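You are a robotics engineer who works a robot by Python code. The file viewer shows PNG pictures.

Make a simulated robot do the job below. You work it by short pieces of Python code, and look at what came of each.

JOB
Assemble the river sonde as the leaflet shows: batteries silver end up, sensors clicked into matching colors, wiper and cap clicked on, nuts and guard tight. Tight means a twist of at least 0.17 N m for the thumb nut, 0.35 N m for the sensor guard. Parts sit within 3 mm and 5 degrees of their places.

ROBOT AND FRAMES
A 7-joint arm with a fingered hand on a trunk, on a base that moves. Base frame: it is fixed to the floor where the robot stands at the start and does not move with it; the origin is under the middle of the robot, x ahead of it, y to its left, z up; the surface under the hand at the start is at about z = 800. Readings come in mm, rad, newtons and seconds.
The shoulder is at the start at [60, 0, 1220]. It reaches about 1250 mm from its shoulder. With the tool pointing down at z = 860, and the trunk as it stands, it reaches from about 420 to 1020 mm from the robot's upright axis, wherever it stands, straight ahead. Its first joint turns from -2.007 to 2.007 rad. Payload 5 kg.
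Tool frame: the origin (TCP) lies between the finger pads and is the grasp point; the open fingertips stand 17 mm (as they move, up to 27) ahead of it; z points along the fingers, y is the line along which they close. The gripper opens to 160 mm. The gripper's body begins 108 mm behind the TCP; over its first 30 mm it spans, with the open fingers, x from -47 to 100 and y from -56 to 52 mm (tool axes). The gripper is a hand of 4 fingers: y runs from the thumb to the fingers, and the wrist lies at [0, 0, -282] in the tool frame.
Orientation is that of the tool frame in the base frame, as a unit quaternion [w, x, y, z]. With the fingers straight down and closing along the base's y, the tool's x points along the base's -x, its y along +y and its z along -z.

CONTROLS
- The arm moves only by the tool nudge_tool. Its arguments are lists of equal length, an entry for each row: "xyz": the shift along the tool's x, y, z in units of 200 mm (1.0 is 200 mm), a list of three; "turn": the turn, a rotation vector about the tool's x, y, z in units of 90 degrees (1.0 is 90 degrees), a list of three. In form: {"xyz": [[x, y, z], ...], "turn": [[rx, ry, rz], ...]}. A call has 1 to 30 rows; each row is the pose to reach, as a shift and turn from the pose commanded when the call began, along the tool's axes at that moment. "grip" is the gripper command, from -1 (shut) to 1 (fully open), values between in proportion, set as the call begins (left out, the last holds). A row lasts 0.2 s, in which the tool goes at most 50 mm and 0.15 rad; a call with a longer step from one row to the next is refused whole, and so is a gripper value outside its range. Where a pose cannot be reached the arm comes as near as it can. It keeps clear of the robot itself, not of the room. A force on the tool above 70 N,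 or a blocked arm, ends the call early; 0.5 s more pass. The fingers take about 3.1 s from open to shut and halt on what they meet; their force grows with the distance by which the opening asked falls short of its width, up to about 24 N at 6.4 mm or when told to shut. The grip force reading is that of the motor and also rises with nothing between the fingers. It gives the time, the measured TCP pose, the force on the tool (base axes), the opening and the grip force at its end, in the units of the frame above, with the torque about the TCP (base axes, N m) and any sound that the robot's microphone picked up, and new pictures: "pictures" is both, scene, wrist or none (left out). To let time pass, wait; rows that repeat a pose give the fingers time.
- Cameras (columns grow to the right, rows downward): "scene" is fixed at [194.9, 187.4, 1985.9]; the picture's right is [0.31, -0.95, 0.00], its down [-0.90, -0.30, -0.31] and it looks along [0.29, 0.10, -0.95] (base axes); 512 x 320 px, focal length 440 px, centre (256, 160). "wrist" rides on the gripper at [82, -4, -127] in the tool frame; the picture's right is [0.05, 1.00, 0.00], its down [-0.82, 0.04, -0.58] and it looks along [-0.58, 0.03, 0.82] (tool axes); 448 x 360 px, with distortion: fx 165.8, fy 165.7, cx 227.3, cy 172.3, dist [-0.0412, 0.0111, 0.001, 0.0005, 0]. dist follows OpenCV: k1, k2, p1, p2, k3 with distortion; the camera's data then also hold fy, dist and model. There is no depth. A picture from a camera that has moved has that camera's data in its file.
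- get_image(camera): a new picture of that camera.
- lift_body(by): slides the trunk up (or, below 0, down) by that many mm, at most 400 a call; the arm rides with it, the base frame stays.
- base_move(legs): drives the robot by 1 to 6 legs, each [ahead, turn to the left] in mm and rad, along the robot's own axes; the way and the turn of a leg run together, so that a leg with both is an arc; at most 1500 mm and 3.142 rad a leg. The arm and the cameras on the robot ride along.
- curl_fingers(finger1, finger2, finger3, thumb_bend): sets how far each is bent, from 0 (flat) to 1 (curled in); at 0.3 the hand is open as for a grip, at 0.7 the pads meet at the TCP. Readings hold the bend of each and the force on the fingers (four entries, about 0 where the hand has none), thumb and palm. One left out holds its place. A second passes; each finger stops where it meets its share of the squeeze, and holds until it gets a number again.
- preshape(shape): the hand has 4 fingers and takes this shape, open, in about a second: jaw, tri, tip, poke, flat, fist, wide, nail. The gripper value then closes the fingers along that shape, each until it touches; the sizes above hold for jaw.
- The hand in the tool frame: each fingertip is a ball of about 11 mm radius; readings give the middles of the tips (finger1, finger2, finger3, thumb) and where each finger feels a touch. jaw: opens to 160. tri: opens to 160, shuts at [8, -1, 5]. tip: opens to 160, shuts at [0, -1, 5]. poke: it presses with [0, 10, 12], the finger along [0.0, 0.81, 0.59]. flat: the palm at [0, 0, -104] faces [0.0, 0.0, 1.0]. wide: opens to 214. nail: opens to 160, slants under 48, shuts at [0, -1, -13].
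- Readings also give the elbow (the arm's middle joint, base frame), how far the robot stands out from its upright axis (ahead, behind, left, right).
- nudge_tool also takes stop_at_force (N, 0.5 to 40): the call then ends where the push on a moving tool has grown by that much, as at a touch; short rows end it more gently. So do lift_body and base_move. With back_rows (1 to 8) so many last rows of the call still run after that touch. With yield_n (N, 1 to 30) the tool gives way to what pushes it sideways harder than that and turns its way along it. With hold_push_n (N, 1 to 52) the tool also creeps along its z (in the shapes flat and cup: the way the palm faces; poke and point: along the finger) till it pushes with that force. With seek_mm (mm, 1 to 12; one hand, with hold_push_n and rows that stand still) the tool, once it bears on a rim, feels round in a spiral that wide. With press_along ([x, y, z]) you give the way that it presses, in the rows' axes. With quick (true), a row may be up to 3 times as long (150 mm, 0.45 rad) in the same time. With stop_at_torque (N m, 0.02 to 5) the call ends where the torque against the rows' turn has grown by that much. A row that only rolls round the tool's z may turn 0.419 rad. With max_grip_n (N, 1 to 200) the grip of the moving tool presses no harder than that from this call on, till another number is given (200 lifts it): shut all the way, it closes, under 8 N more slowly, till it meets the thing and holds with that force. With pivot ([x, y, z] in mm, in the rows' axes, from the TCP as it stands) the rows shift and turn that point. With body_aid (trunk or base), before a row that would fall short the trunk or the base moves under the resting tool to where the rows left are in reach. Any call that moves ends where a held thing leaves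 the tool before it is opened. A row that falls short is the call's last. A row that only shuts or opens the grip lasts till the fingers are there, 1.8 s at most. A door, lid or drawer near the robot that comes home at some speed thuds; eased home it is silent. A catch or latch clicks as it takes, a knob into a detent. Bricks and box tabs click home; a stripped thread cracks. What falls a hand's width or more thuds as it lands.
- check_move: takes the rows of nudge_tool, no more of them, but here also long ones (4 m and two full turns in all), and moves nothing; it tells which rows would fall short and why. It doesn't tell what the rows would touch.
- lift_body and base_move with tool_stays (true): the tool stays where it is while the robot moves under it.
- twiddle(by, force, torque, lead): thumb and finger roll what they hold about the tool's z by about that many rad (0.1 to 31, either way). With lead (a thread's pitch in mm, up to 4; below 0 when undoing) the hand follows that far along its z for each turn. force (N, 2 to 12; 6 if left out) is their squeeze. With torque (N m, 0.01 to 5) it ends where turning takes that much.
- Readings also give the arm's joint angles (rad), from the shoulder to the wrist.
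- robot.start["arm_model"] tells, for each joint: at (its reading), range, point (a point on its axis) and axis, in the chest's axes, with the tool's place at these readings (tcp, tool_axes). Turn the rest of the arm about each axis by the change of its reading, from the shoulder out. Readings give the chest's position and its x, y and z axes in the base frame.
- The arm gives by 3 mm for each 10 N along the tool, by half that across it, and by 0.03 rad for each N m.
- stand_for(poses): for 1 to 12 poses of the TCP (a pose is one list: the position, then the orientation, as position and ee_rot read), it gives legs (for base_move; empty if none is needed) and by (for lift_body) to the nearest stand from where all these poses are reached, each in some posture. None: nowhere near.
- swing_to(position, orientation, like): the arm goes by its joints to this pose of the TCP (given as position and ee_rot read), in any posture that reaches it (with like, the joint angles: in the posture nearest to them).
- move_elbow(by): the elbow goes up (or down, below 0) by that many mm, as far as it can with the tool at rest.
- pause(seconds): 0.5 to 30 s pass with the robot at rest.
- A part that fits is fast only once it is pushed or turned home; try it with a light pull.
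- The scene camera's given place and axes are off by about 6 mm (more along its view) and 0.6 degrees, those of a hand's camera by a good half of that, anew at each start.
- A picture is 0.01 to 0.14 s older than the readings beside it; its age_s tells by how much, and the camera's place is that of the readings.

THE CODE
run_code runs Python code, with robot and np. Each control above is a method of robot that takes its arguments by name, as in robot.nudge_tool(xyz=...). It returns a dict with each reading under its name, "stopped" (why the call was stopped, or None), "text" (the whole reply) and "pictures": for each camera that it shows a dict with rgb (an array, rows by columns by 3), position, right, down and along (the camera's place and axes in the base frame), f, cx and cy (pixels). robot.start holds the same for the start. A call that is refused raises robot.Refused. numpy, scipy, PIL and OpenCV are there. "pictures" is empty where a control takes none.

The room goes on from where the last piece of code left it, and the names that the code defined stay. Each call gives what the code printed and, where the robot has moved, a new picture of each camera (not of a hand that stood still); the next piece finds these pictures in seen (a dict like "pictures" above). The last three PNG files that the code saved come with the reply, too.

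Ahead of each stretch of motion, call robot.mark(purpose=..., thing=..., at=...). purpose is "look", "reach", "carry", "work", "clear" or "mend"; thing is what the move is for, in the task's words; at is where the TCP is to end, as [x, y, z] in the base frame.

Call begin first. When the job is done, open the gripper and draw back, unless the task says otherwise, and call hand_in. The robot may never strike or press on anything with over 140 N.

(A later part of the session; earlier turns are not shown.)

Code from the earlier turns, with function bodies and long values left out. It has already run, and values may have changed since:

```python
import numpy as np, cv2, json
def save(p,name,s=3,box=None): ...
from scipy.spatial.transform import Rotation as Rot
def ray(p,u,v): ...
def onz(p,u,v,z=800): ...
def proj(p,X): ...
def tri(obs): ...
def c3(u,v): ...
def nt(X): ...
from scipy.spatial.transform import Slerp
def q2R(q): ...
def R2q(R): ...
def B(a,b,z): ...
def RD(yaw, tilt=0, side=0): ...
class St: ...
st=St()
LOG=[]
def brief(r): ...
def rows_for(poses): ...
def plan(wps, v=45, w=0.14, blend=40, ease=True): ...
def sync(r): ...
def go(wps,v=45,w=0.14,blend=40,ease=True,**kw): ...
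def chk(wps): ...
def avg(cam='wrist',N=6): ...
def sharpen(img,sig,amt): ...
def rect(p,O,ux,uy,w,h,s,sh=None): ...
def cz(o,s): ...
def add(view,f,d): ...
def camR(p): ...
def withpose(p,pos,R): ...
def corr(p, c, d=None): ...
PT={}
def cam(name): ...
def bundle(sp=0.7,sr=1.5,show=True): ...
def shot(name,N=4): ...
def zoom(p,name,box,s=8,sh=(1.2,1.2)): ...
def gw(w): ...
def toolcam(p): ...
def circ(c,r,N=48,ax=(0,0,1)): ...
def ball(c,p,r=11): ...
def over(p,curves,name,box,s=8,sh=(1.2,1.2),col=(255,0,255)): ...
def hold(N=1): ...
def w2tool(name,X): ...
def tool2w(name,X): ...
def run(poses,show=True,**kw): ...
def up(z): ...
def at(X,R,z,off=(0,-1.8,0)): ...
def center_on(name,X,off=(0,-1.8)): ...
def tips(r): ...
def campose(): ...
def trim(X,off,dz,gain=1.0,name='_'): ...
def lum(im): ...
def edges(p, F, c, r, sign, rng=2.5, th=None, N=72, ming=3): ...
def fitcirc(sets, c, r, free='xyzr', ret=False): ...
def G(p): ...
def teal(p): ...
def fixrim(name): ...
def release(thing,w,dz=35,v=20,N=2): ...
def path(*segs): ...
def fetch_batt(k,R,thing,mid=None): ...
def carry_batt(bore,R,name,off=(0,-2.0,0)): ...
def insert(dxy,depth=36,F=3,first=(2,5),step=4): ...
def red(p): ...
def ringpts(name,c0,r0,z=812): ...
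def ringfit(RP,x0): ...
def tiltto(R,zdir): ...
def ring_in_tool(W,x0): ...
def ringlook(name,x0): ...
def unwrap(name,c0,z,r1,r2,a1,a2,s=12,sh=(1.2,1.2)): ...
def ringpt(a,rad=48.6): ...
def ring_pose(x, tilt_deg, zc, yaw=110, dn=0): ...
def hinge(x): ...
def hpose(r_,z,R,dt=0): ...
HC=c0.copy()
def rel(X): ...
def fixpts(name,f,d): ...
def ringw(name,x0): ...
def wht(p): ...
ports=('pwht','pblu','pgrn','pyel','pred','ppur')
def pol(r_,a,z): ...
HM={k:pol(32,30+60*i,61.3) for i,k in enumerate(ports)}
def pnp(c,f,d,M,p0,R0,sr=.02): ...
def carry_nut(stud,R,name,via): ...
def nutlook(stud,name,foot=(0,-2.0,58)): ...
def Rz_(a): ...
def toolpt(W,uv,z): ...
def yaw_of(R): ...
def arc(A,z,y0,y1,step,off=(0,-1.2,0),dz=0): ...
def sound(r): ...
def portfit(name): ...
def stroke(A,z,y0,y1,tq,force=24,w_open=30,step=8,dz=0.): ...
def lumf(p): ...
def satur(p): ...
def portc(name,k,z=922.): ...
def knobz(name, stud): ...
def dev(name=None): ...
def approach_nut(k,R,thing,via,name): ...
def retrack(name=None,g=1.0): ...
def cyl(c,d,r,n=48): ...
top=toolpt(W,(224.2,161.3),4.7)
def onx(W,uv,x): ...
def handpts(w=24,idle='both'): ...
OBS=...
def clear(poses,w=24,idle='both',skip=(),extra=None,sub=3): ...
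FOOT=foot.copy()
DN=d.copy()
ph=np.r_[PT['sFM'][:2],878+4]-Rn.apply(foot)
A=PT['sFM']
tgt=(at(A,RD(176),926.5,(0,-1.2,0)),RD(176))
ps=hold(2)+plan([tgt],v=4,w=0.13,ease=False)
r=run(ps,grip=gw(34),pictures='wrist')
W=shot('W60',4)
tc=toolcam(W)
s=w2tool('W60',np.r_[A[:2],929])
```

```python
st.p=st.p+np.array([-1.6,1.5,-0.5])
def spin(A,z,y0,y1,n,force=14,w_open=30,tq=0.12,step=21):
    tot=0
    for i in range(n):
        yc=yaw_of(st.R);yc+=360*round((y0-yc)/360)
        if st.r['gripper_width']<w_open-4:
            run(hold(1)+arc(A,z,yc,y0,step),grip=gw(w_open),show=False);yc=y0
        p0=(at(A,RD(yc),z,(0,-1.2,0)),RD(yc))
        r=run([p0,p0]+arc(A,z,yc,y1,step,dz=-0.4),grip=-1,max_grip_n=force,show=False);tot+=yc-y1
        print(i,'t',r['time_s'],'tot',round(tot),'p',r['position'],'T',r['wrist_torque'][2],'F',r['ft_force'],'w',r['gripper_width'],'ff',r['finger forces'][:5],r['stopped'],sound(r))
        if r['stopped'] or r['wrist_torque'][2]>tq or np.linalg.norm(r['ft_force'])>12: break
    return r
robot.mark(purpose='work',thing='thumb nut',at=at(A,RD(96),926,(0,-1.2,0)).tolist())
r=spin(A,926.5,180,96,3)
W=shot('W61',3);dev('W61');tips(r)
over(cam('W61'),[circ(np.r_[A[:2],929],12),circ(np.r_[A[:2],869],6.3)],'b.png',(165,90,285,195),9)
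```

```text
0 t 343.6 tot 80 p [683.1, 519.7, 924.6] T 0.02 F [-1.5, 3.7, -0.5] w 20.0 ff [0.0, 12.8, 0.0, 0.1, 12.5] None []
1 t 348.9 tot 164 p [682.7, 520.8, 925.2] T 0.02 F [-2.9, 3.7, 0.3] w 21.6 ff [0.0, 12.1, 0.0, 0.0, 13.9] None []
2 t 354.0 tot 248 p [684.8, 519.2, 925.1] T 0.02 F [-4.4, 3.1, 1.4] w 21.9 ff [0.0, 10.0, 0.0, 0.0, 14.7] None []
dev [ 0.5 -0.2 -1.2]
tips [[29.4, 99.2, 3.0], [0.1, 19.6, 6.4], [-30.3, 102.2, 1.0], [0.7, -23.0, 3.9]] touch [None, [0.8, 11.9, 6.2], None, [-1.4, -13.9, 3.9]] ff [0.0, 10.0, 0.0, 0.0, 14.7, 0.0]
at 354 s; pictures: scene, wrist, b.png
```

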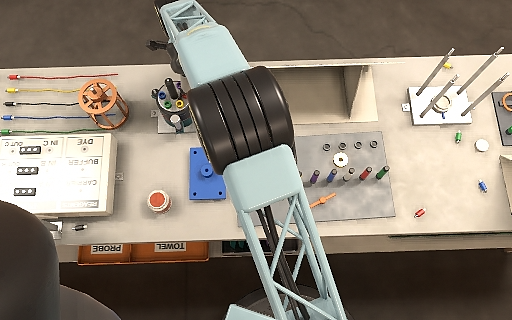

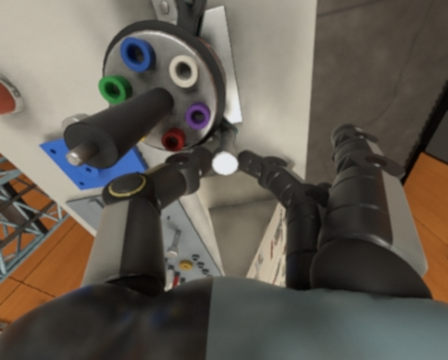

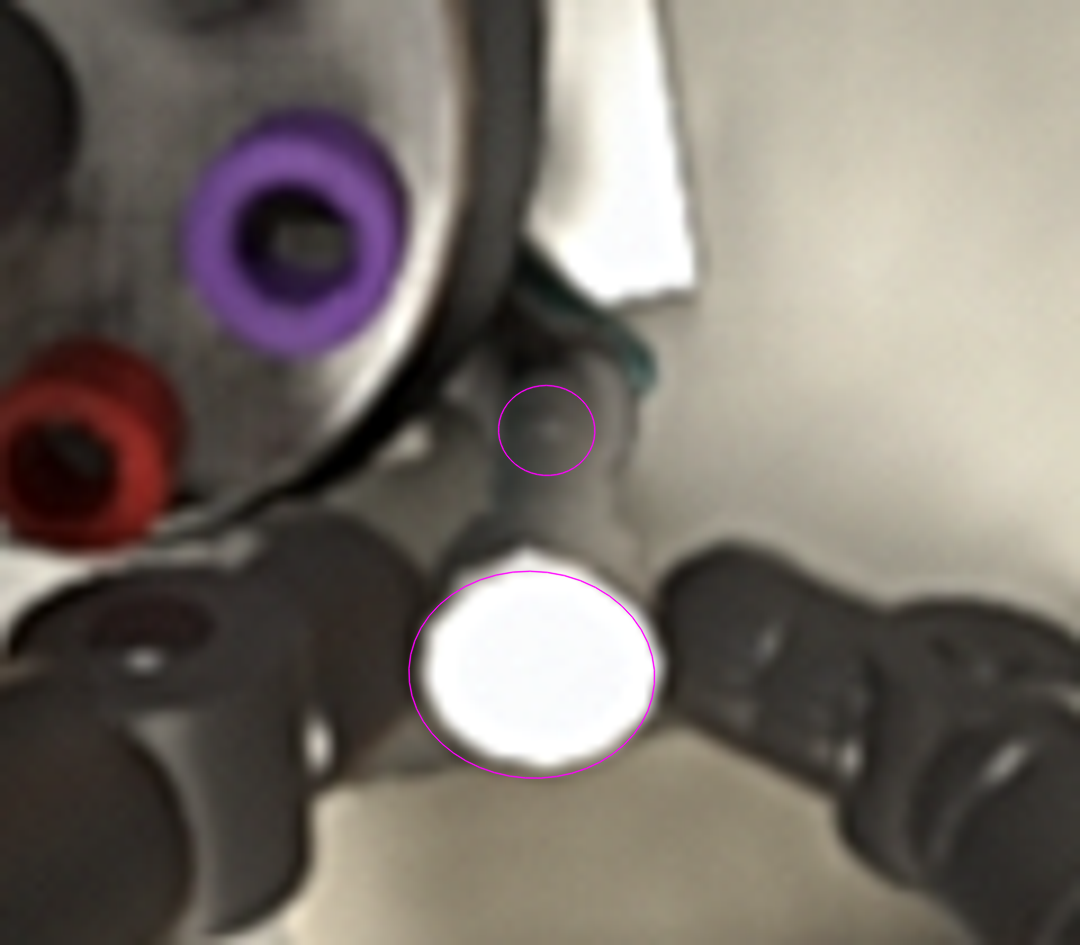

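```python
A2=A+np.array([-0.7,0.8,0])
r=spin(A2,926.8,182,96,13)
W=shot('W62',3);dev('W62');tips(r)
over(cam('W62'),[circ(np.r_[A[:2],927],12),circ(np.r_[A[:2],869],6.3)],'b.png',(165,90,285,195),9)
```

```text
0 t 360.0 tot 86 p [684.5, 520.2, 924.0] T 0.02 F [-2.8, 2.0, 0.5] w 21.0 ff [0.0, 11.9, 0.0, 0.1, 14.2] None []
1 t 365.6 tot 172 p [684.5, 520.7, 924.6] T 0.02 F [-2.1, 1.6, 0.9] w 21.0 ff [0.0, 12.1, 0.0, 0.0, 14.3] None []
2 t 370.6 tot 258 p [684.8, 520.7, 925.5] T 0.03 F [-0.8, 3.1, 0.3] w 20.5 ff [0.1, 12.7, 0.1, 0.0, 13.6] None []
3 t 375.7 tot 344 p [684.7, 519.6, 924.0] T 0.04 F [-3.7, 1.8, -0.4] w 19.6 ff [0.1, 12.1, 0.1, 0.1, 14.3] None []
4 t 380.7 tot 430 p [684.8, 520.9, 923.4] T 0.03 F [-1.9, 3.7, 0.1] w 20.3 ff [0.0, 12.2, 0.0, 0.0, 13.2] None []
5 t 385.6 tot 516 p [683.7, 520.5, 925.7] T 0.0 F [-2.1, 2.9, 0.2] w 20.4 ff [0.0, 12.8, 0.1, 0.0, 14.7] None []
6 t 390.7 tot 602 p [684.7, 520.9, 925.2] T 0.01 F [-1.4, 3.1, 0.1] w 20.5 ff [0.0, 12.6, 0.0, 0.1, 14.0] None []
7 t 395.7 tot 688 p [684.4, 521.6, 924.7] T 0.03 F [-1.9, 2.6, 0.5] w 20.6 ff [0.0, 12.0, 0.1, 0.0, 13.6] None []
8 t 400.7 tot 774 p [684.0, 520.0, 925.0] T 0.02 F [-0.1, 4.0, -0.5] w 19.2 ff [0.0, 13.5, 0.0, 0.0, 13.6] None []
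9 t 405.6 tot 860 p [683.4, 519.6, 924.1] T 0.03 F [-1.3, 1.8, 0.4] w 20.9 ff [0.0, 12.0, 0.0, 0.0, 13.2] None []
10 t 410.5 tot 946 p [684.5, 520.6, 923.9] T 0.13 F [-0.3, 2.3, 0.5] w 21.9 ff [0.0, 12.7, 0.0, 0.0, 11.6] None []
dev [ 0.2 -0.8 -1.7]
tips [[29.6, 105.9, 0.6], [-0.3, 20.3, 6.3], [-30.7, 95.3, 4.2], [0.0, -21.8, 3.8]] touch [None, [0.3, 12.4, 5.3], None, [0.6, -12.3, 3.9]] ff [0.0, 12.7, 0.0, 0.0, 11.6, 0.1]
at 410 s; pictures: scene, wrist, b.png
```

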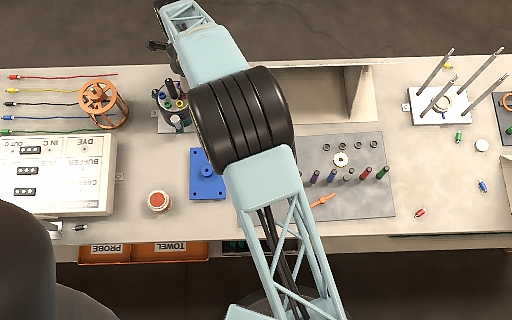

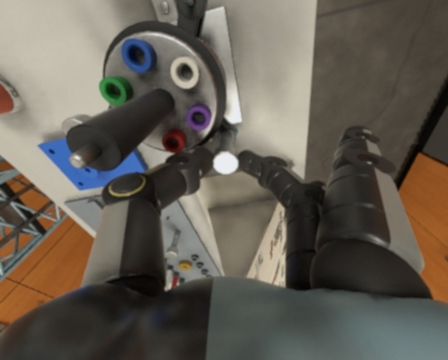

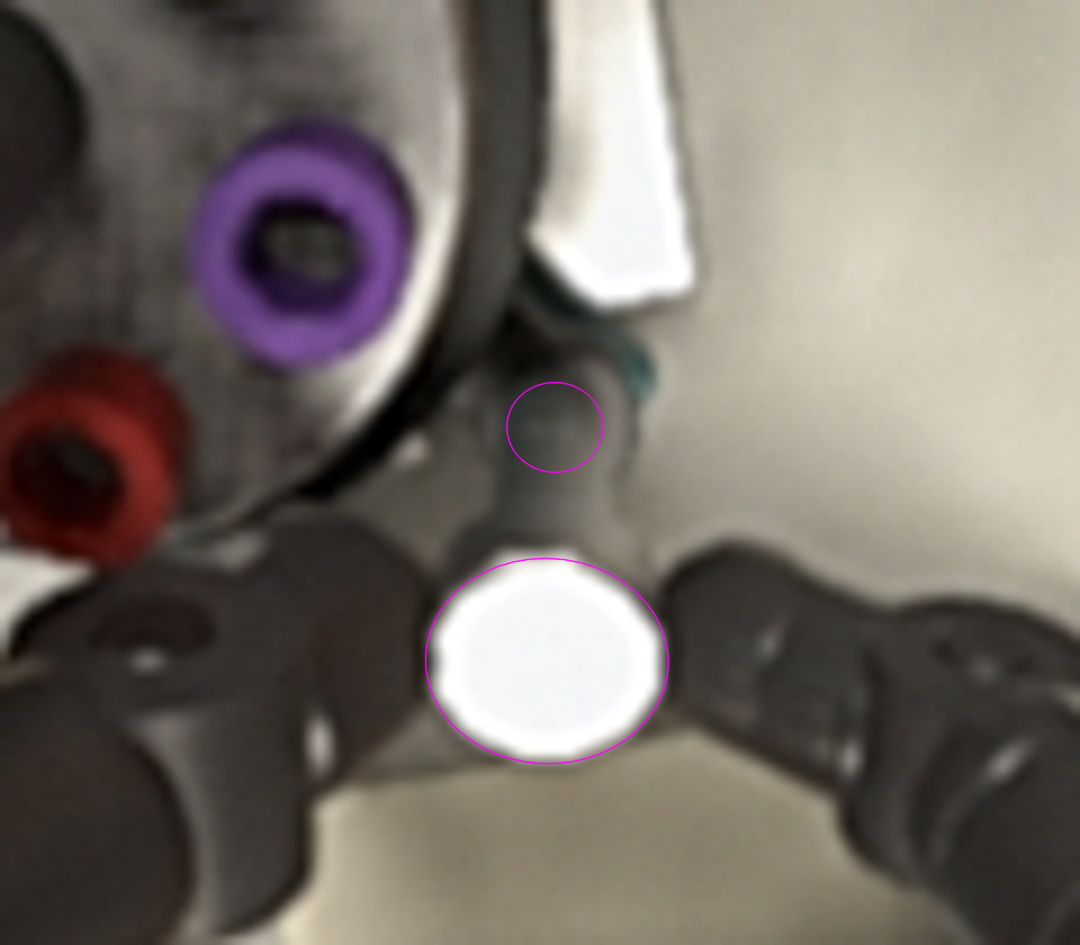

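```python
def tighten(A,z,y0,y1,tq=0.26):
    yc=yaw_of(st.R);yc+=360*round((y0-yc)/360)
    run(hold(1)+arc(A,z,yc,y0,21),grip=gw(30),show=False)
    r=run(hold(1),grip=-1,max_grip_n=200,show=False);T0=r['wrist_torque'][2]
    r=run(arc(A,z,y0,y1,8,dz=-0.2)+[arc(A,z-0.2,y0,y1,8)[-1]]*2,stop_at_torque=tq,show=False)
    print('T0',T0);brief(r);tips(r);print(sound(r));print(r['text'].split('\n')[-1]);return r
r=tighten(A2,926.5,168,120)
```

```text
T0 -0.06
t 415.7 pos [684.4, 521.1, 924.1] yaw 142.7 z [-0.005, -0.003, -1.0] F [-0.7, -2.2, 0.4] T [0.03, 0.0, 0.17] w 18.9 g 24.0 stop stopped in row 4: the torque grew by the amount asked; the commanded pose is now the measured one
tips [[29.7, 95.5, 3.6], [0.5, 18.8, 6.0], [-29.5, 93.8, 6.1], [0.4, -21.6, 3.4]] touch [None, [-0.4, 12.0, 6.5], None, [0.2, -11.7, 4.8]] ff [0.0, 22.5, 0.1, 0.0, 24.2, 0.1]
[]
stopped in row 4: the torque grew by the amount asked; the commanded pose is now the measured one
at 416 s; pictures: scene, wrist
```

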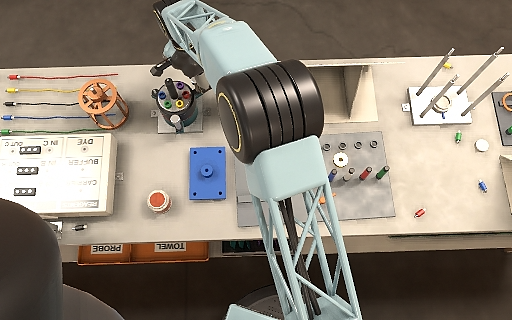

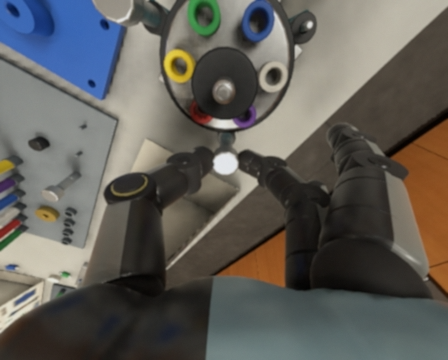

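```python
R0=st.R;p0=st.p.copy()
ps=[(p0,R0*Rot.from_rotvec([0,0,np.radians(a)])) for a in (6,12,18,18,18,18)]
print(yaw_of(ps[-1][1]))
r=run(ps);tips(r);print(sound(r));print(r['text'][-400:])
```

```text
124.65870167319245
t 417.0 pos [684.2, 521.1, 924.1] yaw 125.3 z [-0.002, -0.008, -1.0] F [0.6, -1.9, -0.1] T [0.07, 0.01, 0.5] w 18.9 g 23.8 stop None
tips [[29.7, 95.5, 3.6], [0.5, 18.8, 6.0], [-29.5, 93.8, 6.1], [0.4, -21.6, 3.4]] touch [None, [-1.1, 11.9, 6.3], None, [1.6, -11.5, 4.4]] ff [0.0, 25.6, 0.0, 0.0, 27.3, 0.0]
[]
1.307, -0.141, 0.878, 0.169]
elbow: [414.2, 255.2, 1471.1]
joints allow a turn about the tool's z of: [3.491, -3.665]
trunk travel left (down, up): [-577.0, 413.0]
robot x, y, heading: [-0.3, 2.1, 0.003]
stands out: [798.0, 310.0, 614.0, 350.0]
chest position: [-0.8, 1.2, 1222.8]
chest axes: [[1.0, 0.0026, -0.0001], [-0.0026, 1.0, -0.0002], [0.0, 0.0002, 1.0]]
stops so far: 1, the hardest at 112 N
at 417 s; pictures: scene, wrist
```

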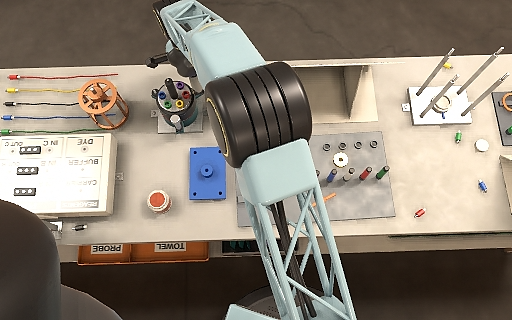

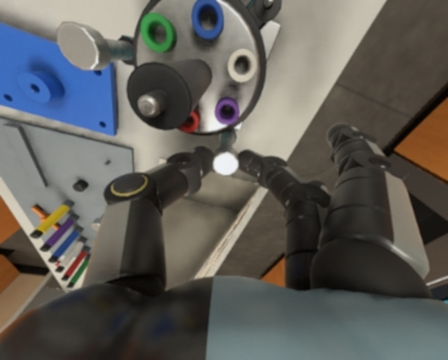

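```python
for r in LOG:
    if 268<r['time_s']<319: print(r['time_s'],'yaw %.1f'%yaw_of(q2R(r['ee_rot'])),r['position'],'T',r['wrist_torque'],'F',r['ft_force'],'w',r['gripper_width'],r['finger forces'][1],r['finger forces'][4],(r['stopped'] or '')[:40],sound(r))
print(st.r['text'][:700])
```

```text
269.1 yaw 245.9 [558.8, 531.1, 924.8] T [-0.04, 0.04, 0.02] F [1.9, -1.5, -0.4] w 20.3 19.3 21.8  []
271.9 yaw 169.9 [559.2, 533.5, 924.7] T [0.06, 0.01, 0.01] F [0.1, 1.3, 0.0] w 19.3 22.6 22.1  []
273.0 yaw 169.9 [559.3, 533.3, 925.2] T [0.05, 0.01, 0.02] F [-0.8, 2.5, -7.5] w 18.9 22.1 20.6  []
274.4 yaw 169.8 [559.0, 534.0, 924.3] T [0.01, -0.01, 0.02] F [0.9, 0.7, 0.7] w 31.9 0.0 0.0  []
276.1 yaw 246.2 [556.3, 533.9, 925.8] T [-0.03, 0.02, 0.0] F [1.1, -0.5, 0.5] w 32.4 0.0 0.1  []
278.4 yaw 245.8 [556.3, 534.6, 925.0] T [0.02, 0.03, 0.0] F [-1.5, 1.5, 0.0] w 21.5 21.4 19.9  []
280.8 yaw 169.7 [560.8, 535.1, 924.9] T [0.12, -0.03, 0.05] F [7.3, 4.2, -0.4] w 20.8 23.9 18.5  []
284.6 yaw 245.8 [558.5, 533.3, 925.3] T [0.02, 0.01, 0.03] F [-1.3, 0.5, -0.8] w 30.4 0.1 0.0  []
286.1 yaw 245.8 [558.5, 533.0, 924.5] T [-0.01, 0.03, 0.01] F [1.6, -0.2, 0.0] w 21.2 20.4 21.0  []
288.6 yaw 169.7 [560.5, 533.6, 924.4] T [0.05, -0.04, 0.02] F [4.5, -2.3, 0.3] w 21.2 20.7 22.4  []
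292.4 yaw 246.1 [556.5, 532.0, 927.2] T [0.0, 0.01, 0.0] F [-0.4, 0.3, -0.1] w 31.1 0.0 0.1  []
293.7 yaw 245.9 [556.1, 532.3, 926.8] T [0.0, 0.04, -0.03] F [-0.3, -0.2, 0.8] w 21.7 13.6 13.0  []
296.1 yaw 169.6 [559.8, 535.3, 925.0] T [0.05, -0.04, 0.05] F [4.6, 1.5, 1.0] w 21.4 22.4 20.6  []
299.2 yaw 245.9 [559.2, 533.0, 926.8] T [-0.04, -0.03, -0.03] F [0.7, 0.5, -0.3] w 29.0 0.0 0.0  []
300.7 yaw 245.8 [559.1, 532.8, 924.6] T [0.02, 0.01, 0.03] F [2.3, -0.5, 0.9] w 18.7 21.4 23.9  []
303.1 yaw 169.7 [560.1, 533.3, 925.8] T [0.04, -0.04, 0.05] F [5.9, -1.4, 0.5] w 18.5 22.3 23.7  []
307.0 yaw 245.8 [556.6, 533.7, 926.9] T [-0.01, -0.02, -0.02] F [0.5, 0.3, 0.5] w 28.7 0.0 0.0  []
308.1 yaw 245.7 [557.0, 533.4, 926.6] T [0.03, 0.01, -0.03] F [2.3, -1.0, -0.1] w 18.7 13.8 15.5  []
310.5 yaw 169.8 [559.8, 533.1, 926.5] T [0.03, -0.02, 0.21] F [2.7, 0.2, -0.2] w 18.4 23.0 22.4  []
311.5 yaw 164.1 [559.8, 533.2, 926.4] T [0.06, 0.0, 0.22] F [2.6, 0.1, 0.7] w 18.4 23.2 22.7  []
313.7 yaw 204.8 [557.8, 534.3, 925.4] T [-0.01, 0.0, 0.0] F [-0.5, 0.1, 0.5] w 29.3 0.0 0.0  []
314.8 yaw 204.8 [558.2, 534.6, 925.6] T [-0.02, 0.03, -0.07] F [0.2, -0.5, -0.2] w 20.8 13.8 15.3  []
318.1 yaw 185.0 [560.0, 535.8, 925.5] T [-0.02, 0.0, 0.22] F [1.7, -1.8, -0.3] w 20.1 21.3 23.0 stopped in row 8: the torque grew by the []
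time_s: 417.0
position: [684.2, 521.1, 924.1]
ee_rot: [0.001, 0.459, 0.888, -0.004]
ft_force: [0.6, -1.9, -0.1]
mean force: [-0.47, -1.86, 0.45]
wrist_torque: [0.07, 0.01, 0.5]
gripper_width: 18.9
grasp_force: 23.8
shape: tip
bend: [0.26, 0.66, 0.27, 0.65]
finger forces: [0.0, 25.6, 0.0, 0.0, 27.3, 0.0]
fingertips: [[29.7, 95.5, 3.6], [0.5, 18.8, 6.0], [-29.5, 93.8, 6.1], [0.4, -21.6, 3.4]]
touch: [-, [-1.1, 11.9, 6.3], -, [1.6, -11.5, 4.4]]
joint angles: [-0.616, 0.969, 0.129, 1.307, -0.141, 0.878, 0.169]
elbow: [414.2, 255.2, 1471.1]
joints allow a turn about the tool's z of: [3.491, -3.665]
trunk travel left (down, up): [-577.0, 413.0]
robot x, y, heading: [-0.3, 2.1, 0.003]
stands out: [
at 417 s; pictures: none, as the robot has not moved
```

```python
_hp=handpts
def handpts(w=24,idle='both'):
    P=list(_hp(w,idle))
    for z in (-135,-165):
        for x in np.linspace(-35,90,5):
            for y in (-42,0,42): P.append(np.array([x,y,z,18.]))
    for z in (-200,-240,-280): P.append(np.array([0,0,z,60.]))
    return np.array(P)
OBS['nutFM']=(PT['sFM'][:2],12,927)
NV=np.array([0.938,0.345,0]);TV=np.array([-0.345,0.938,0])
BOX={'leaf':((775,925),(-275,160),1062),'rib1':((739,800),(68,78),1000),'rib2':((739,800),(-186,-176),1000),'rods':((735,900),(-490,-345),1100),'plate':((516,660),(185,280),836),'mat':((400,1000),(-600,700),808)}
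def clear(poses,w=24,idle='both',skip=(),extra=None,sub=3,H=None,lim=25):
    if H is None: H=handpts(w,idle)
    if extra is not None: H=np.vstack([H,extra])
    ps=[(st.p,st.R)]+list(poses);res={}
    def upd(nm,dd,i):
        j=dd.argmin()
        if nm not in res or dd[j]<res[nm][0]: res[nm]=(round(float(dd[j]),1),i,H[j,:3].round().astype(int).tolist())
    for i in range(1,len(ps)):
        sl=Slerp([0,1],Rot.concatenate([ps[i-1][1],ps[i][1]]))
        for k in np.linspace(0,1,sub+1)[1:]:
            X=np.array(ps[i-1][0])*(1-k)+np.array(ps[i][0])*k+sl(k).apply(H[:,:3])
            for nm,(c,rr,zt) in OBS.items():
                if nm in skip: continue
                dr=np.linalg.norm(X[:,:2]-c,axis=1)-rr;dz=X[:,2]-zt
                upd(nm,np.where((dr>0)&(dz>0),np.hypot(dr,dz),np.maximum(dr,dz))-H[:,3],i)
            n_,t_=X@NV,X@TV
            for nm,((a,b),(c,e),zt) in BOX.items():
                if nm in skip: continue
                D=np.c_[np.maximum(a-n_,n_-b),np.maximum(c-t_,t_-e),X[:,2]-zt]
                upd(nm,np.linalg.norm(np.maximum(D,0),axis=1)+np.minimum(D.max(1),0)-H[:,3],i)
    res={k:v for k,v in res.items() if v[0]<lim};print('clear',res);return min([v[0] for v in res.values()]+[lim])
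def clear_at(p,R,**kw):
    p0,R0=st.p.copy(),st.R;st.p,st.R=np.array(p,float),R
    try: return clear(hold(1),sub=1,**kw)
    finally: st.p,st.R=p0,R0
for k in ('yel','pur','blu','wht','red','grn'): OBS[k]=(PT[k][:2],8,890)
OBS['head']=(HC[:2],46,910)
for k in ports: OBS[k]=((np.r_[HC[:2],0]+HM[k]*[1,1,0])[:2],9,922)
R3=RD(175);pg=at(PT['N3'],R3,866.3,(0,-1.2,0))
ps=path((hold(1),None),([(up(1035),None),(B(700,225,1035),RD(150)),(pg+[0,0,75],R3),(pg+[0,0,34],R3)],dict(v=38,blend=35)),([(pg+[0,0,26],R3)],dict(v=4,ease=False)))
print(len(ps));clear(ps,32,skip=('nutFM',))
for y in (130,121,112,50,42,35): print(y,end=' ');clear_at(at(PT['sFP'],RD(y),926,(0,-1.2,0)),RD(y),w=30,lim=12)
```

```text
18
clear {'post': (24.9, 8, [30, 94, 5]), 'pin': (17.1, 8, [30, 94, 5]), 'head': (11.1, 1, [0, -29, 4]), 'pred': (14.7, 1, [0, -31, 1]), 'leaf': (9.7, 13, [-30, 124, -14]), 'rib1': (12.4, 15, [-30, 90, -52])}
130 clear {'head': (1.8, 1, [0, -28, 4]), 'pblu': (0.9, 1, [0, -31, -3])}
121 clear {'head': (4.2, 1, [0, -28, 4]), 'pblu': (4.4, 1, [0, -30, 1])}
112 clear {'head': (7.2, 1, [0, -28, 4]), 'pblu': (8.4, 1, [0, -30, 1])}
50 clear {'head': (10.6, 1, [0, 23, 6]), 'nutFM': (5.3, 1, [-30, 110, -2])}
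42 clear {'post': (9.5, 1, [-30, 55, -78]), 'head': (6.6, 1, [-30, 94, 5]), 'nutFM': (-8.5, 1, [-30, 110, -2]), 'pwht': (8.3, 1, [0, 31, -3]), 'ppur': (7.8, 1, [-30, 93, 1])}
35 clear {'post': (1.5, 1, [-30, 60, -71]), 'pin': (5.7, 1, [-30, 55, -78]), 'head': (2.0, 1, [-30, 94, 5]), 'nutFM': (-8.5, 1, [-30, 110, -2]), 'pwht': (5.1, 1, [0, 31, -3]), 'ppur': (3.1, 1, [-30, 93, 1])}
at 417 s; pictures: none, as the robot has not moved
```

```python
R3=RD(185);pg=at(PT['N3'],R3,866.3,(0,-1.2,0))
ps=path((hold(1),None),([(up(1038),None),(B(690,225,1038),RD(160)),(B(640,90,985),R3),(pg+[0,0,65],R3),(pg+[0,0,34],R3)],dict(v=38,blend=35)),([(pg+[0,0,26],R3)],dict(v=4,ease=False)))
print(len(ps));c=clear(ps,32,skip=('nutFM',))
assert c>10
robot.mark(purpose='clear',thing='thumb nut',at=up(1038).tolist())
k=4
run(ps[:k],grip=gw(34),show=False)
robot.mark(purpose='reach',thing='third thumb nut',at=pg.tolist())
r=run(ps[k:],pictures='wrist')
W=shot('W63',3);print(w2tool('W63',PT['N3']));dev('W63')
over(cam('W63'),[circ(PT['N3'],11.5),PT['cap']],'b.png',(150,60,290,200),8)
```

```text
19
clear {'pin': (21.4, 8, [30, 94, 5]), 'head': (11.1, 1, [0, -29, 4]), 'pred': (14.7, 1, [0, -31, 1])}
t 422.6 pos [603.8, 238.2, 891.8] yaw -175.2 z [0.002, -0.006, -1.0] F [0.9, 0.8, 0.1] T [-0.02, -0.01, 0.01] w 36.2 g 0.1 stop None
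[-2.3 -2.  24.4]
dev [-1.8  0.6 -0.4]
at 423 s; pictures: scene, wrist, b.png
```

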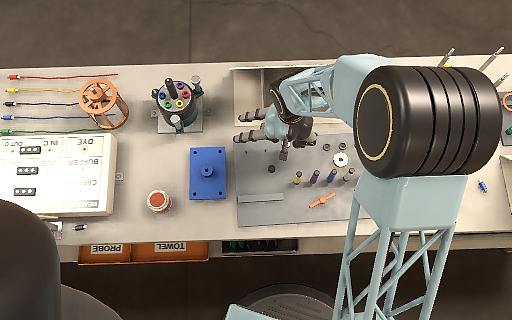

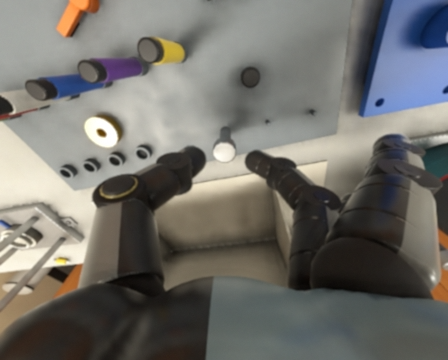

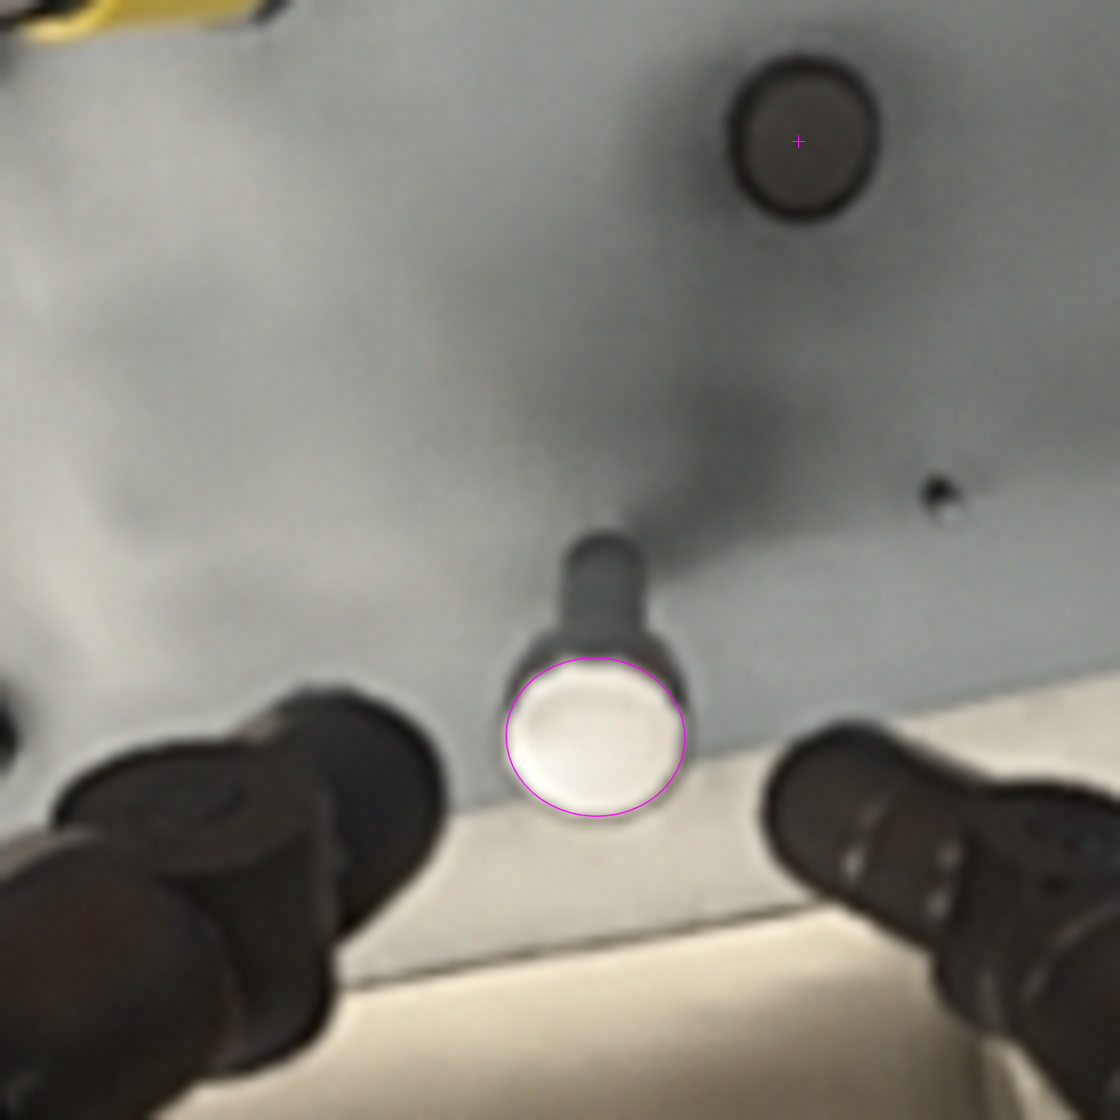

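```python
retrack('W63',0.6)
pg=st.p+st.R.apply([-2.0,-0.7,25.3])
r=run(plan([(pg+[0,0,6],None)],v=10,ease=False)+plan([(pg,None)],v=100,ease=False),show=False)
r=run(hold(1),grip=-1,max_grip_n=12);tips(r)
assert 18<r['gripper_width']<24
NUT=np.array([[0,-2,z,6.5] for z in (20,35,52)]+[[0,-2,5,12]],float)
R4=RD(90);ph=at(PT['sFP'],R4,878.5+58+3.5,(0,-2.0,0))
ps=path(([(up(884),None)],dict(v=10,ease=False)),([(up(930),None),(B(660,170,1035),RD(165)),(B(725,345,1040),RD(120)),(np.r_[ph[:2],1040],R4),(ph+[0,0,25],R4),(ph+[0,0,10],R4)],dict(v=36,blend=30)),([(ph,R4)],dict(v=4,ease=False)))
print(len(ps));c=clear(ps,22,extra=NUT,skip=('mat',))
```

```text
dev [-1.8  0.6 -0.4]
rot dev [-0.34, -0.13, -0.19]
t 425.4 pos [604.4, 237.1, 868.3] yaw -175.3 z [0.002, -0.006, -1.0] F [-0.2, -0.4, 0.1] T [-0.01, -0.01, 0.01] w 21.5 g 11.9 stop None
tips [[30.2, 110.3, -3.6], [-0.1, 19.9, 6.2], [-30.1, 111.6, -4.1], [0.1, -21.1, 4.2]] touch [None, [-0.4, 11.3, 6.4], None, [-1.2, -11.0, 3.4]] ff [0.0, 9.5, 0.0, 0.0, 9.5, 0.1]
25
clear {'head': (19.1, 25, [0, -2, 35]), 'pblu': (21.9, 25, [0, -24, 4])}
at 425 s; pictures: scene, wrist
```

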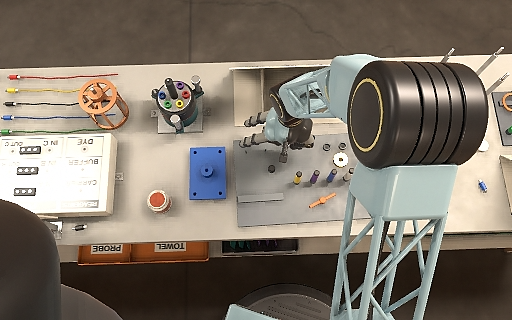

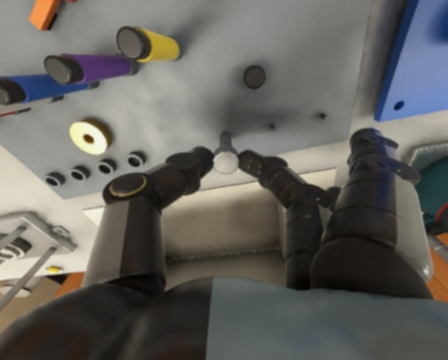

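```python
ph=at(PT['sFP'],R4,878.5+59.5+3.5,(0,-1.5,0))
ps=path(([(up(884),None)],dict(v=10,ease=False)),([(up(930),None),(B(660,170,1035),RD(165)),(B(725,345,1040),RD(120)),(np.r_[ph[:2],1040],R4),(ph+[0,0,25],R4),(ph+[0,0,10],R4)],dict(v=36,blend=30)),([(ph,R4)],dict(v=4,ease=False)))
robot.mark(purpose='carry',thing='third thumb nut',at=np.r_[ph[:2],928].tolist())
r=run(ps,pictures='wrist');tips(r)
nutlook('sFP','W64',foot=(0,-2,59.5))
```

```text
t 430.9 pos [640.6, 631.8, 941.7] yaw 89.8 z [-0.003, -0.003, -1.0] F [-1.6, 0.5, 0.1] T [0.02, 0.02, -0.01] w 21.2 g 11.8 stop None
tips [[29.6, 97.9, 4.1], [-0.1, 19.9, 6.2], [-30.3, 97.9, 3.8], [0.1, -21.1, 4.2]] touch [None, [0.4, 11.5, 5.7], None, [-0.3, -12.2, 3.7]] ff [0.1, 9.6, 0.0, 0.1, 9.6, 0.1]
stud in tool [ 1.2 -1.3 63.3] [ 1.9 -0.   0.2]
at 431 s; pictures: scene, wrist, b.png, a.png
```

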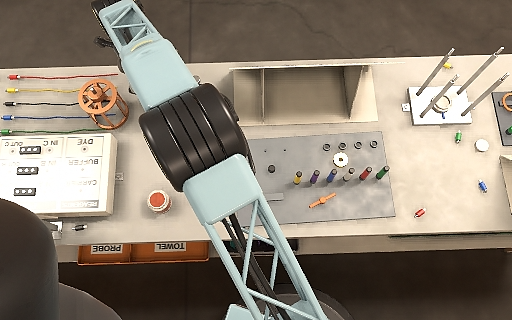

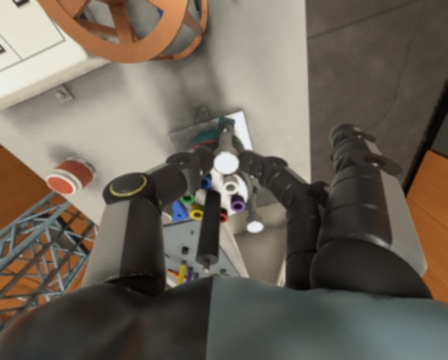

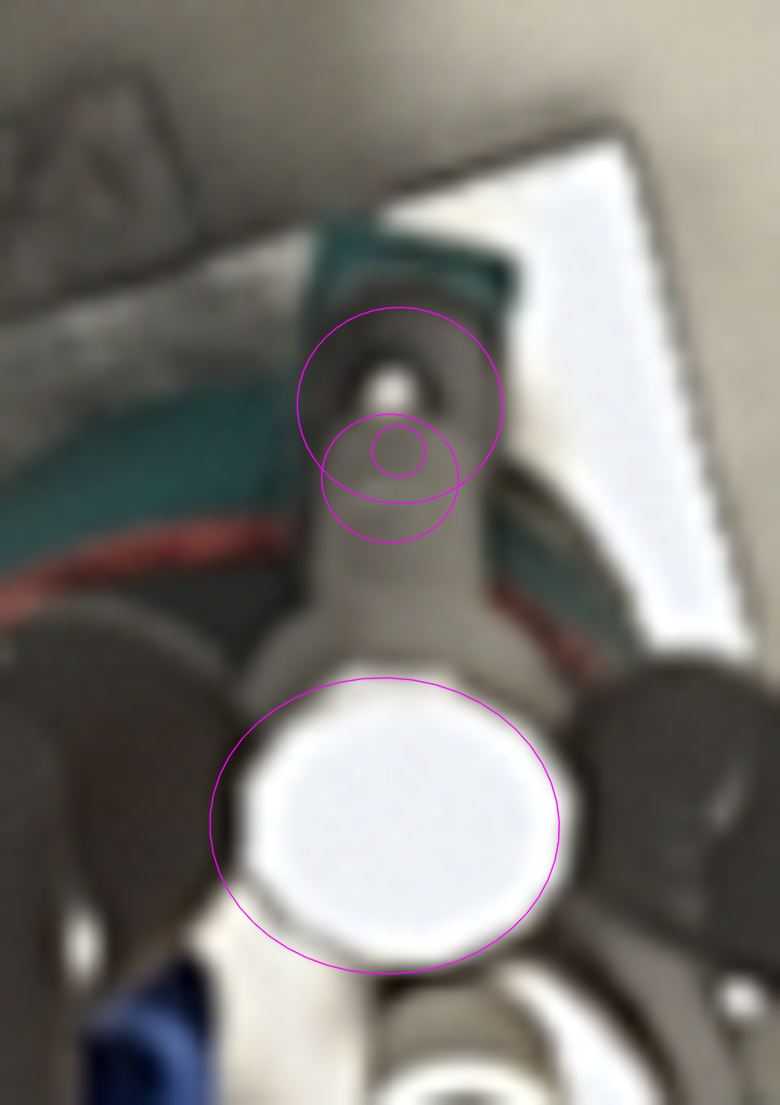

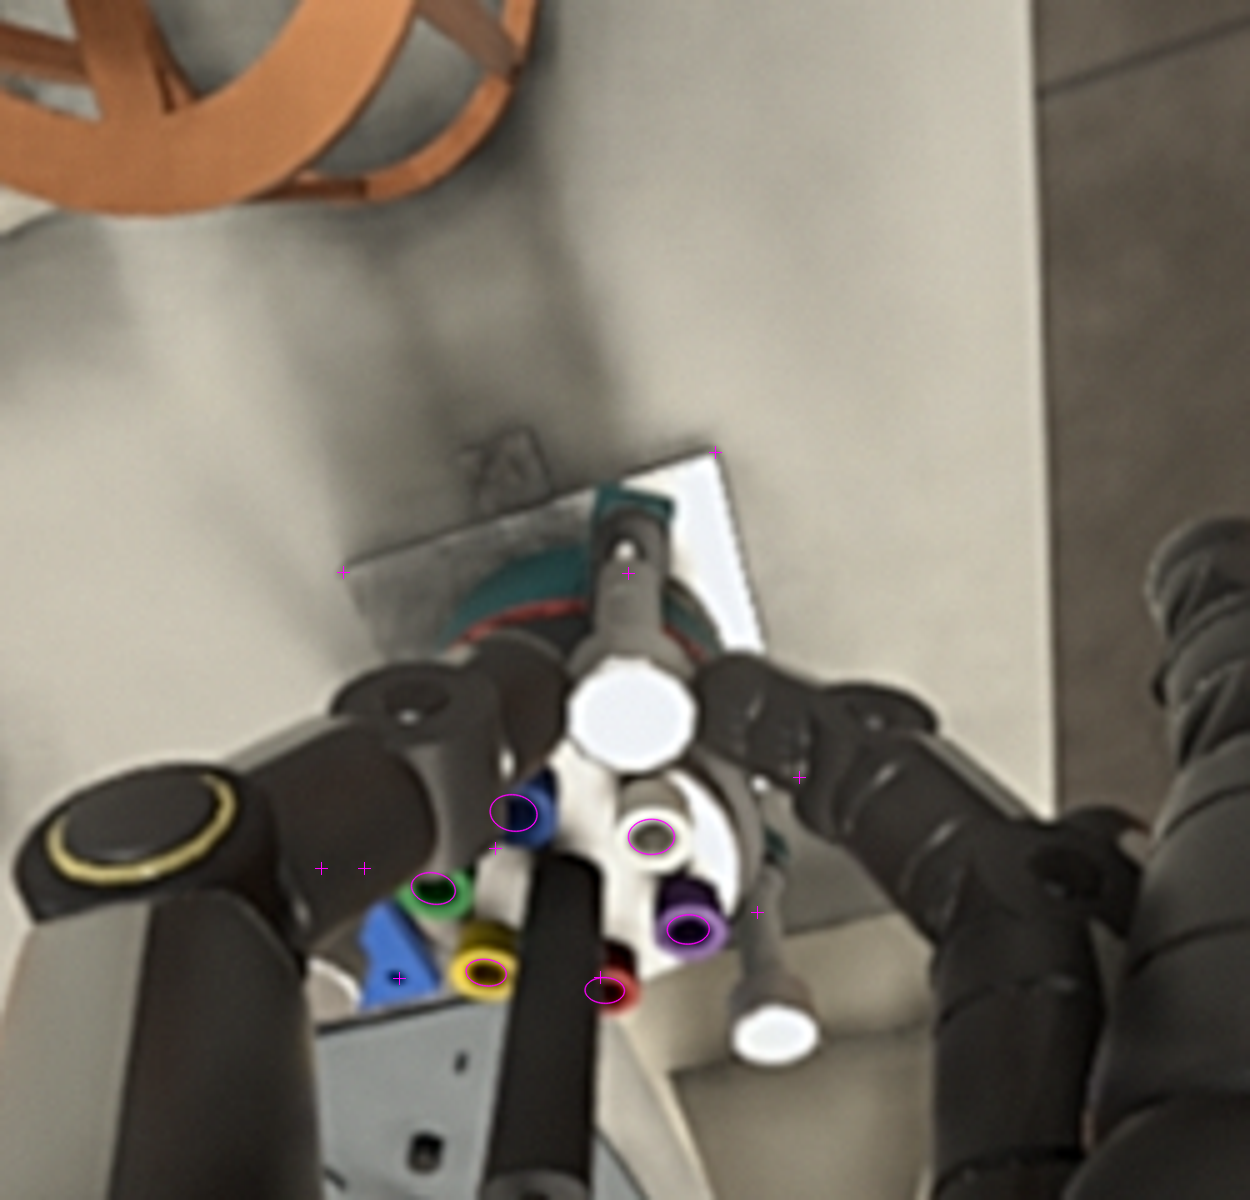

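```python
r=insert((1.5,-0.4),depth=16,F=3,first=(2,4,6),step=3)
nutlook('sFP','W65',foot=(0,-1.5,59.5))
```

```text
t 433.1 pos [639.2, 633.9, 927.7] yaw 90.0 z [-0.004, -0.001, -1.0] F [-0.9, 2.4, -0.3] T [0.01, 0.0, 0.02] w 21.5 g 11.9 stop stopped in row 7: the force on the tool changed by as much as was asked; the commanded pose now lies on the row's line, as far along as the tool got
tips [[29.6, 97.9, 4.1], [0.5, 19.1, 5.4], [-30.3, 97.9, 3.8], [-0.3, -23.3, 4.3]] touch [None, [0.1, 12.1, 5.7], None, [0.1, -13.3, 3.7]] ff [0.0, 9.5, 0.0, 0.0, 11.0, 0.0]
stud in tool [-1.2 -1.7 51.5] [0.9 0.6 0. ]
at 433 s; pictures: scene, wrist, b.png, a.png
```

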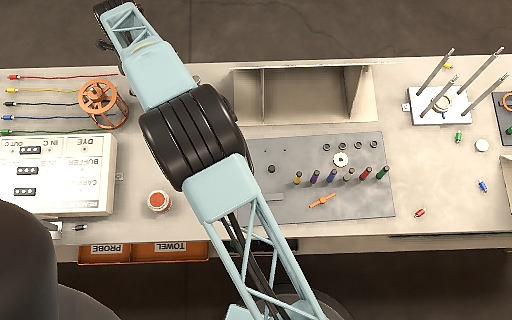

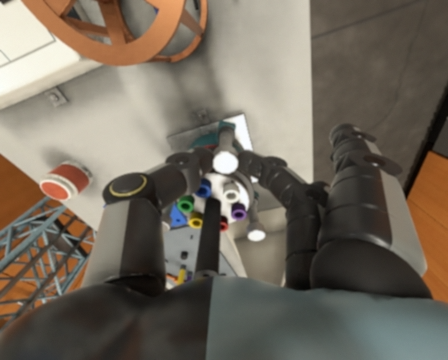

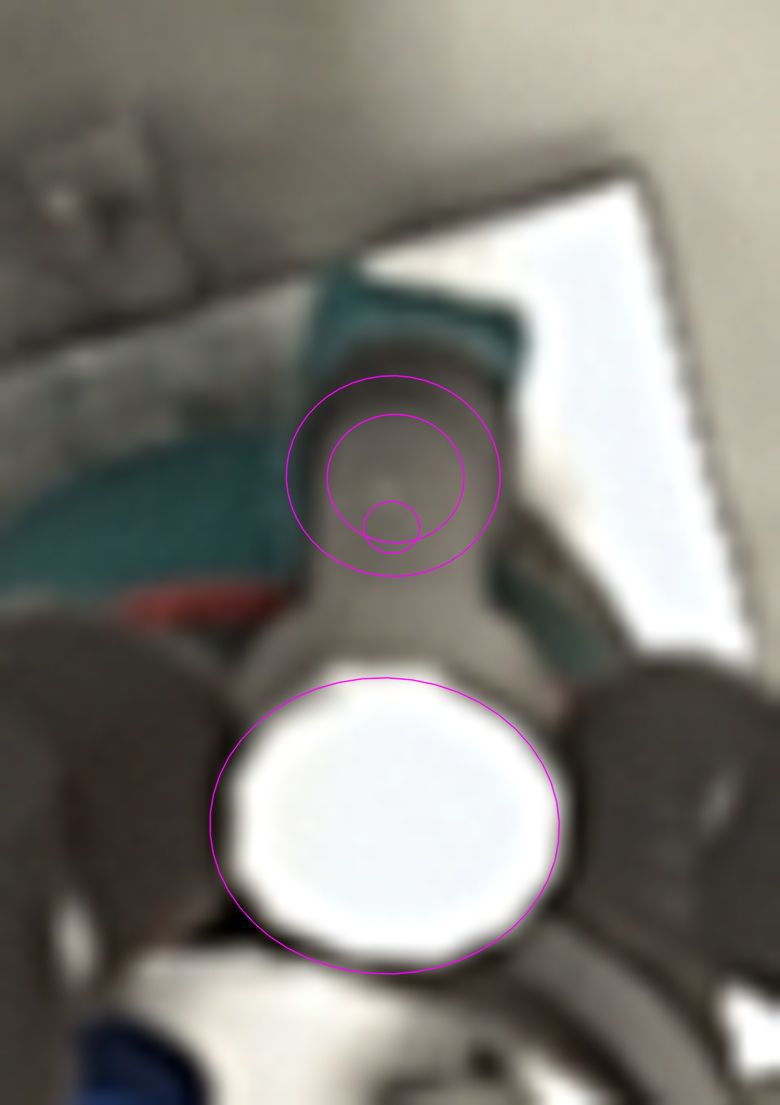

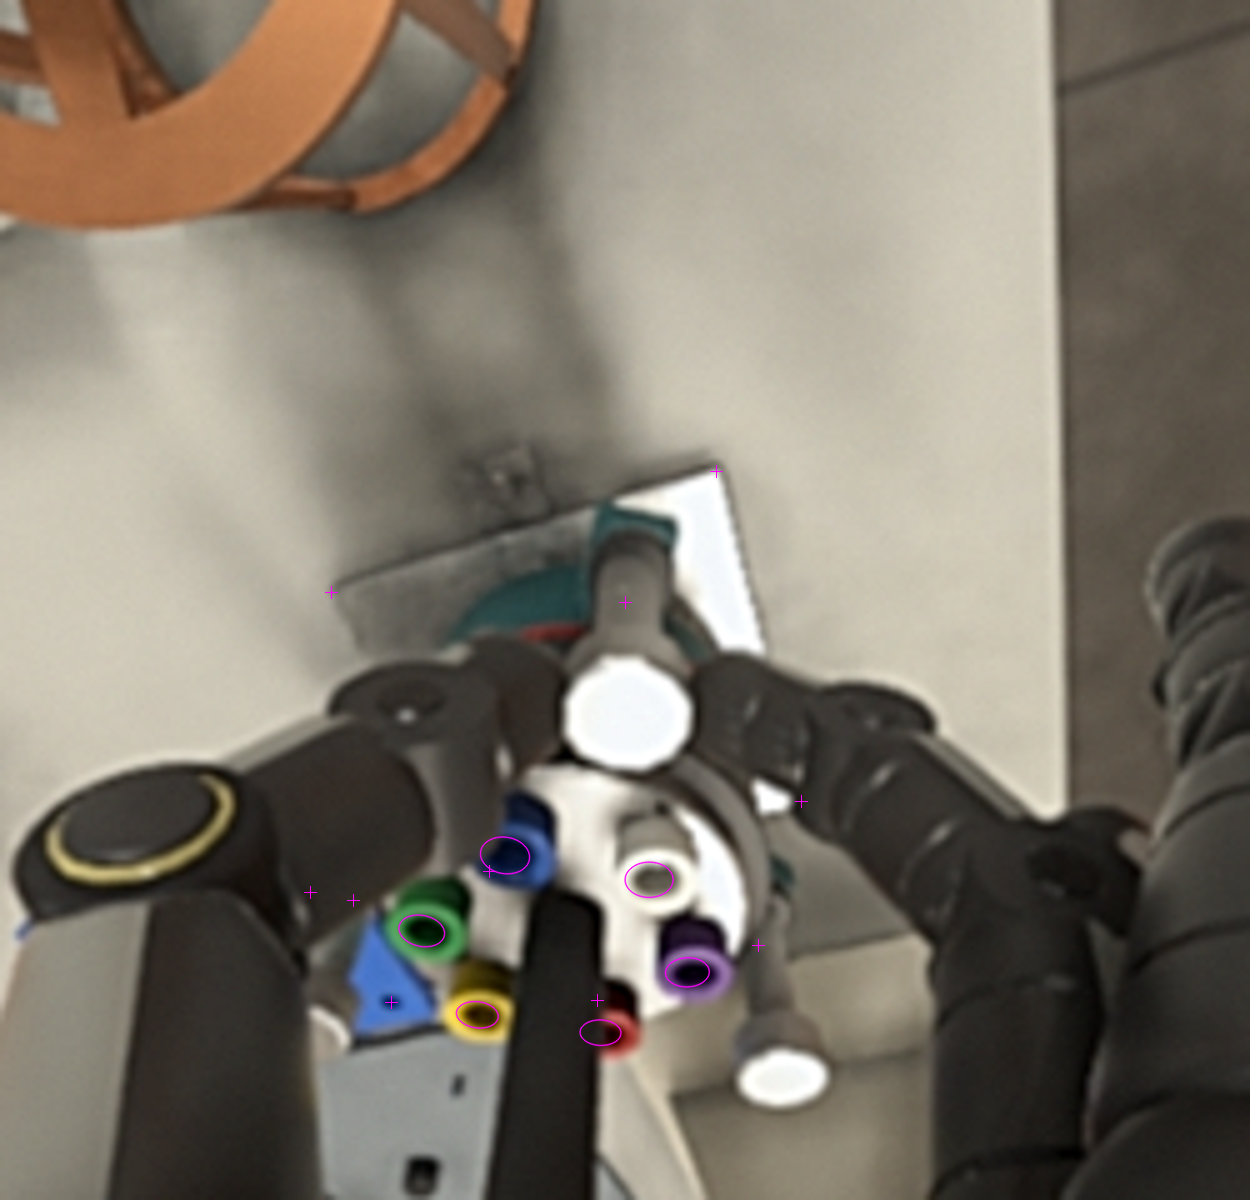

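```python
A3=st.p+st.R.apply([0,-1.2,0])+np.array([-0.2,0.7,0]);print(A3-PT['sFP'])
robot.mark(purpose='work',thing='third thumb nut',at=at(A3,RD(52),927,(0,-1.2,0)).tolist())
r=run(arc(A3,927.3,90,51,20,dz=-0.3))
r=spin(A3,927.3,125,51,4,w_open=29,step=19)
tips(r)
```

```text
[-0.3  2.2 49.6]
t 433.9 pos [638.9, 633.5, 927.5] yaw 50.6 z [-0.0, -0.004, -1.0] F [1.6, 2.2, 0.9] T [0.0, -0.03, 0.0] w 21.2 g 12.6 stop None
0 t 438.4 tot 74 p [639.1, 631.7, 928.5] T 0.0 F [-4.3, 1.0, -0.6] w 20.5 ff [0.0, 11.3, 0.1, 0.0, 14.3] None []
1 t 443.0 tot 148 p [637.5, 633.4, 928.1] T 0.02 F [-0.5, 4.7, -0.5] w 19.4 ff [0.0, 11.9, 0.0, 0.0, 14.9] None []
2 t 447.7 tot 222 p [639.5, 633.2, 927.5] T -0.03 F [-2.6, 1.1, -0.5] w 20.4 ff [0.1, 11.0, 0.0, 0.1, 13.9] None []
3 t 452.8 tot 296 p [639.0, 632.2, 927.9] T 0.02 F [1.3, 2.3, -2.4] w 20.4 ff [0.0, 11.4, 0.0, 0.0, 12.0] None []
tips [[30.0, 102.2, 2.3], [0.5, 18.9, 6.1], [-30.4, 94.8, 4.1], [-0.3, -22.3, 3.3]] touch [None, [-0.7, 10.5, 5.6], None, [1.1, -12.5, 4.1]] ff [0.0, 11.4, 0.0, 0.0, 12.0, 0.0]
at 453 s; pictures: scene, wrist
```

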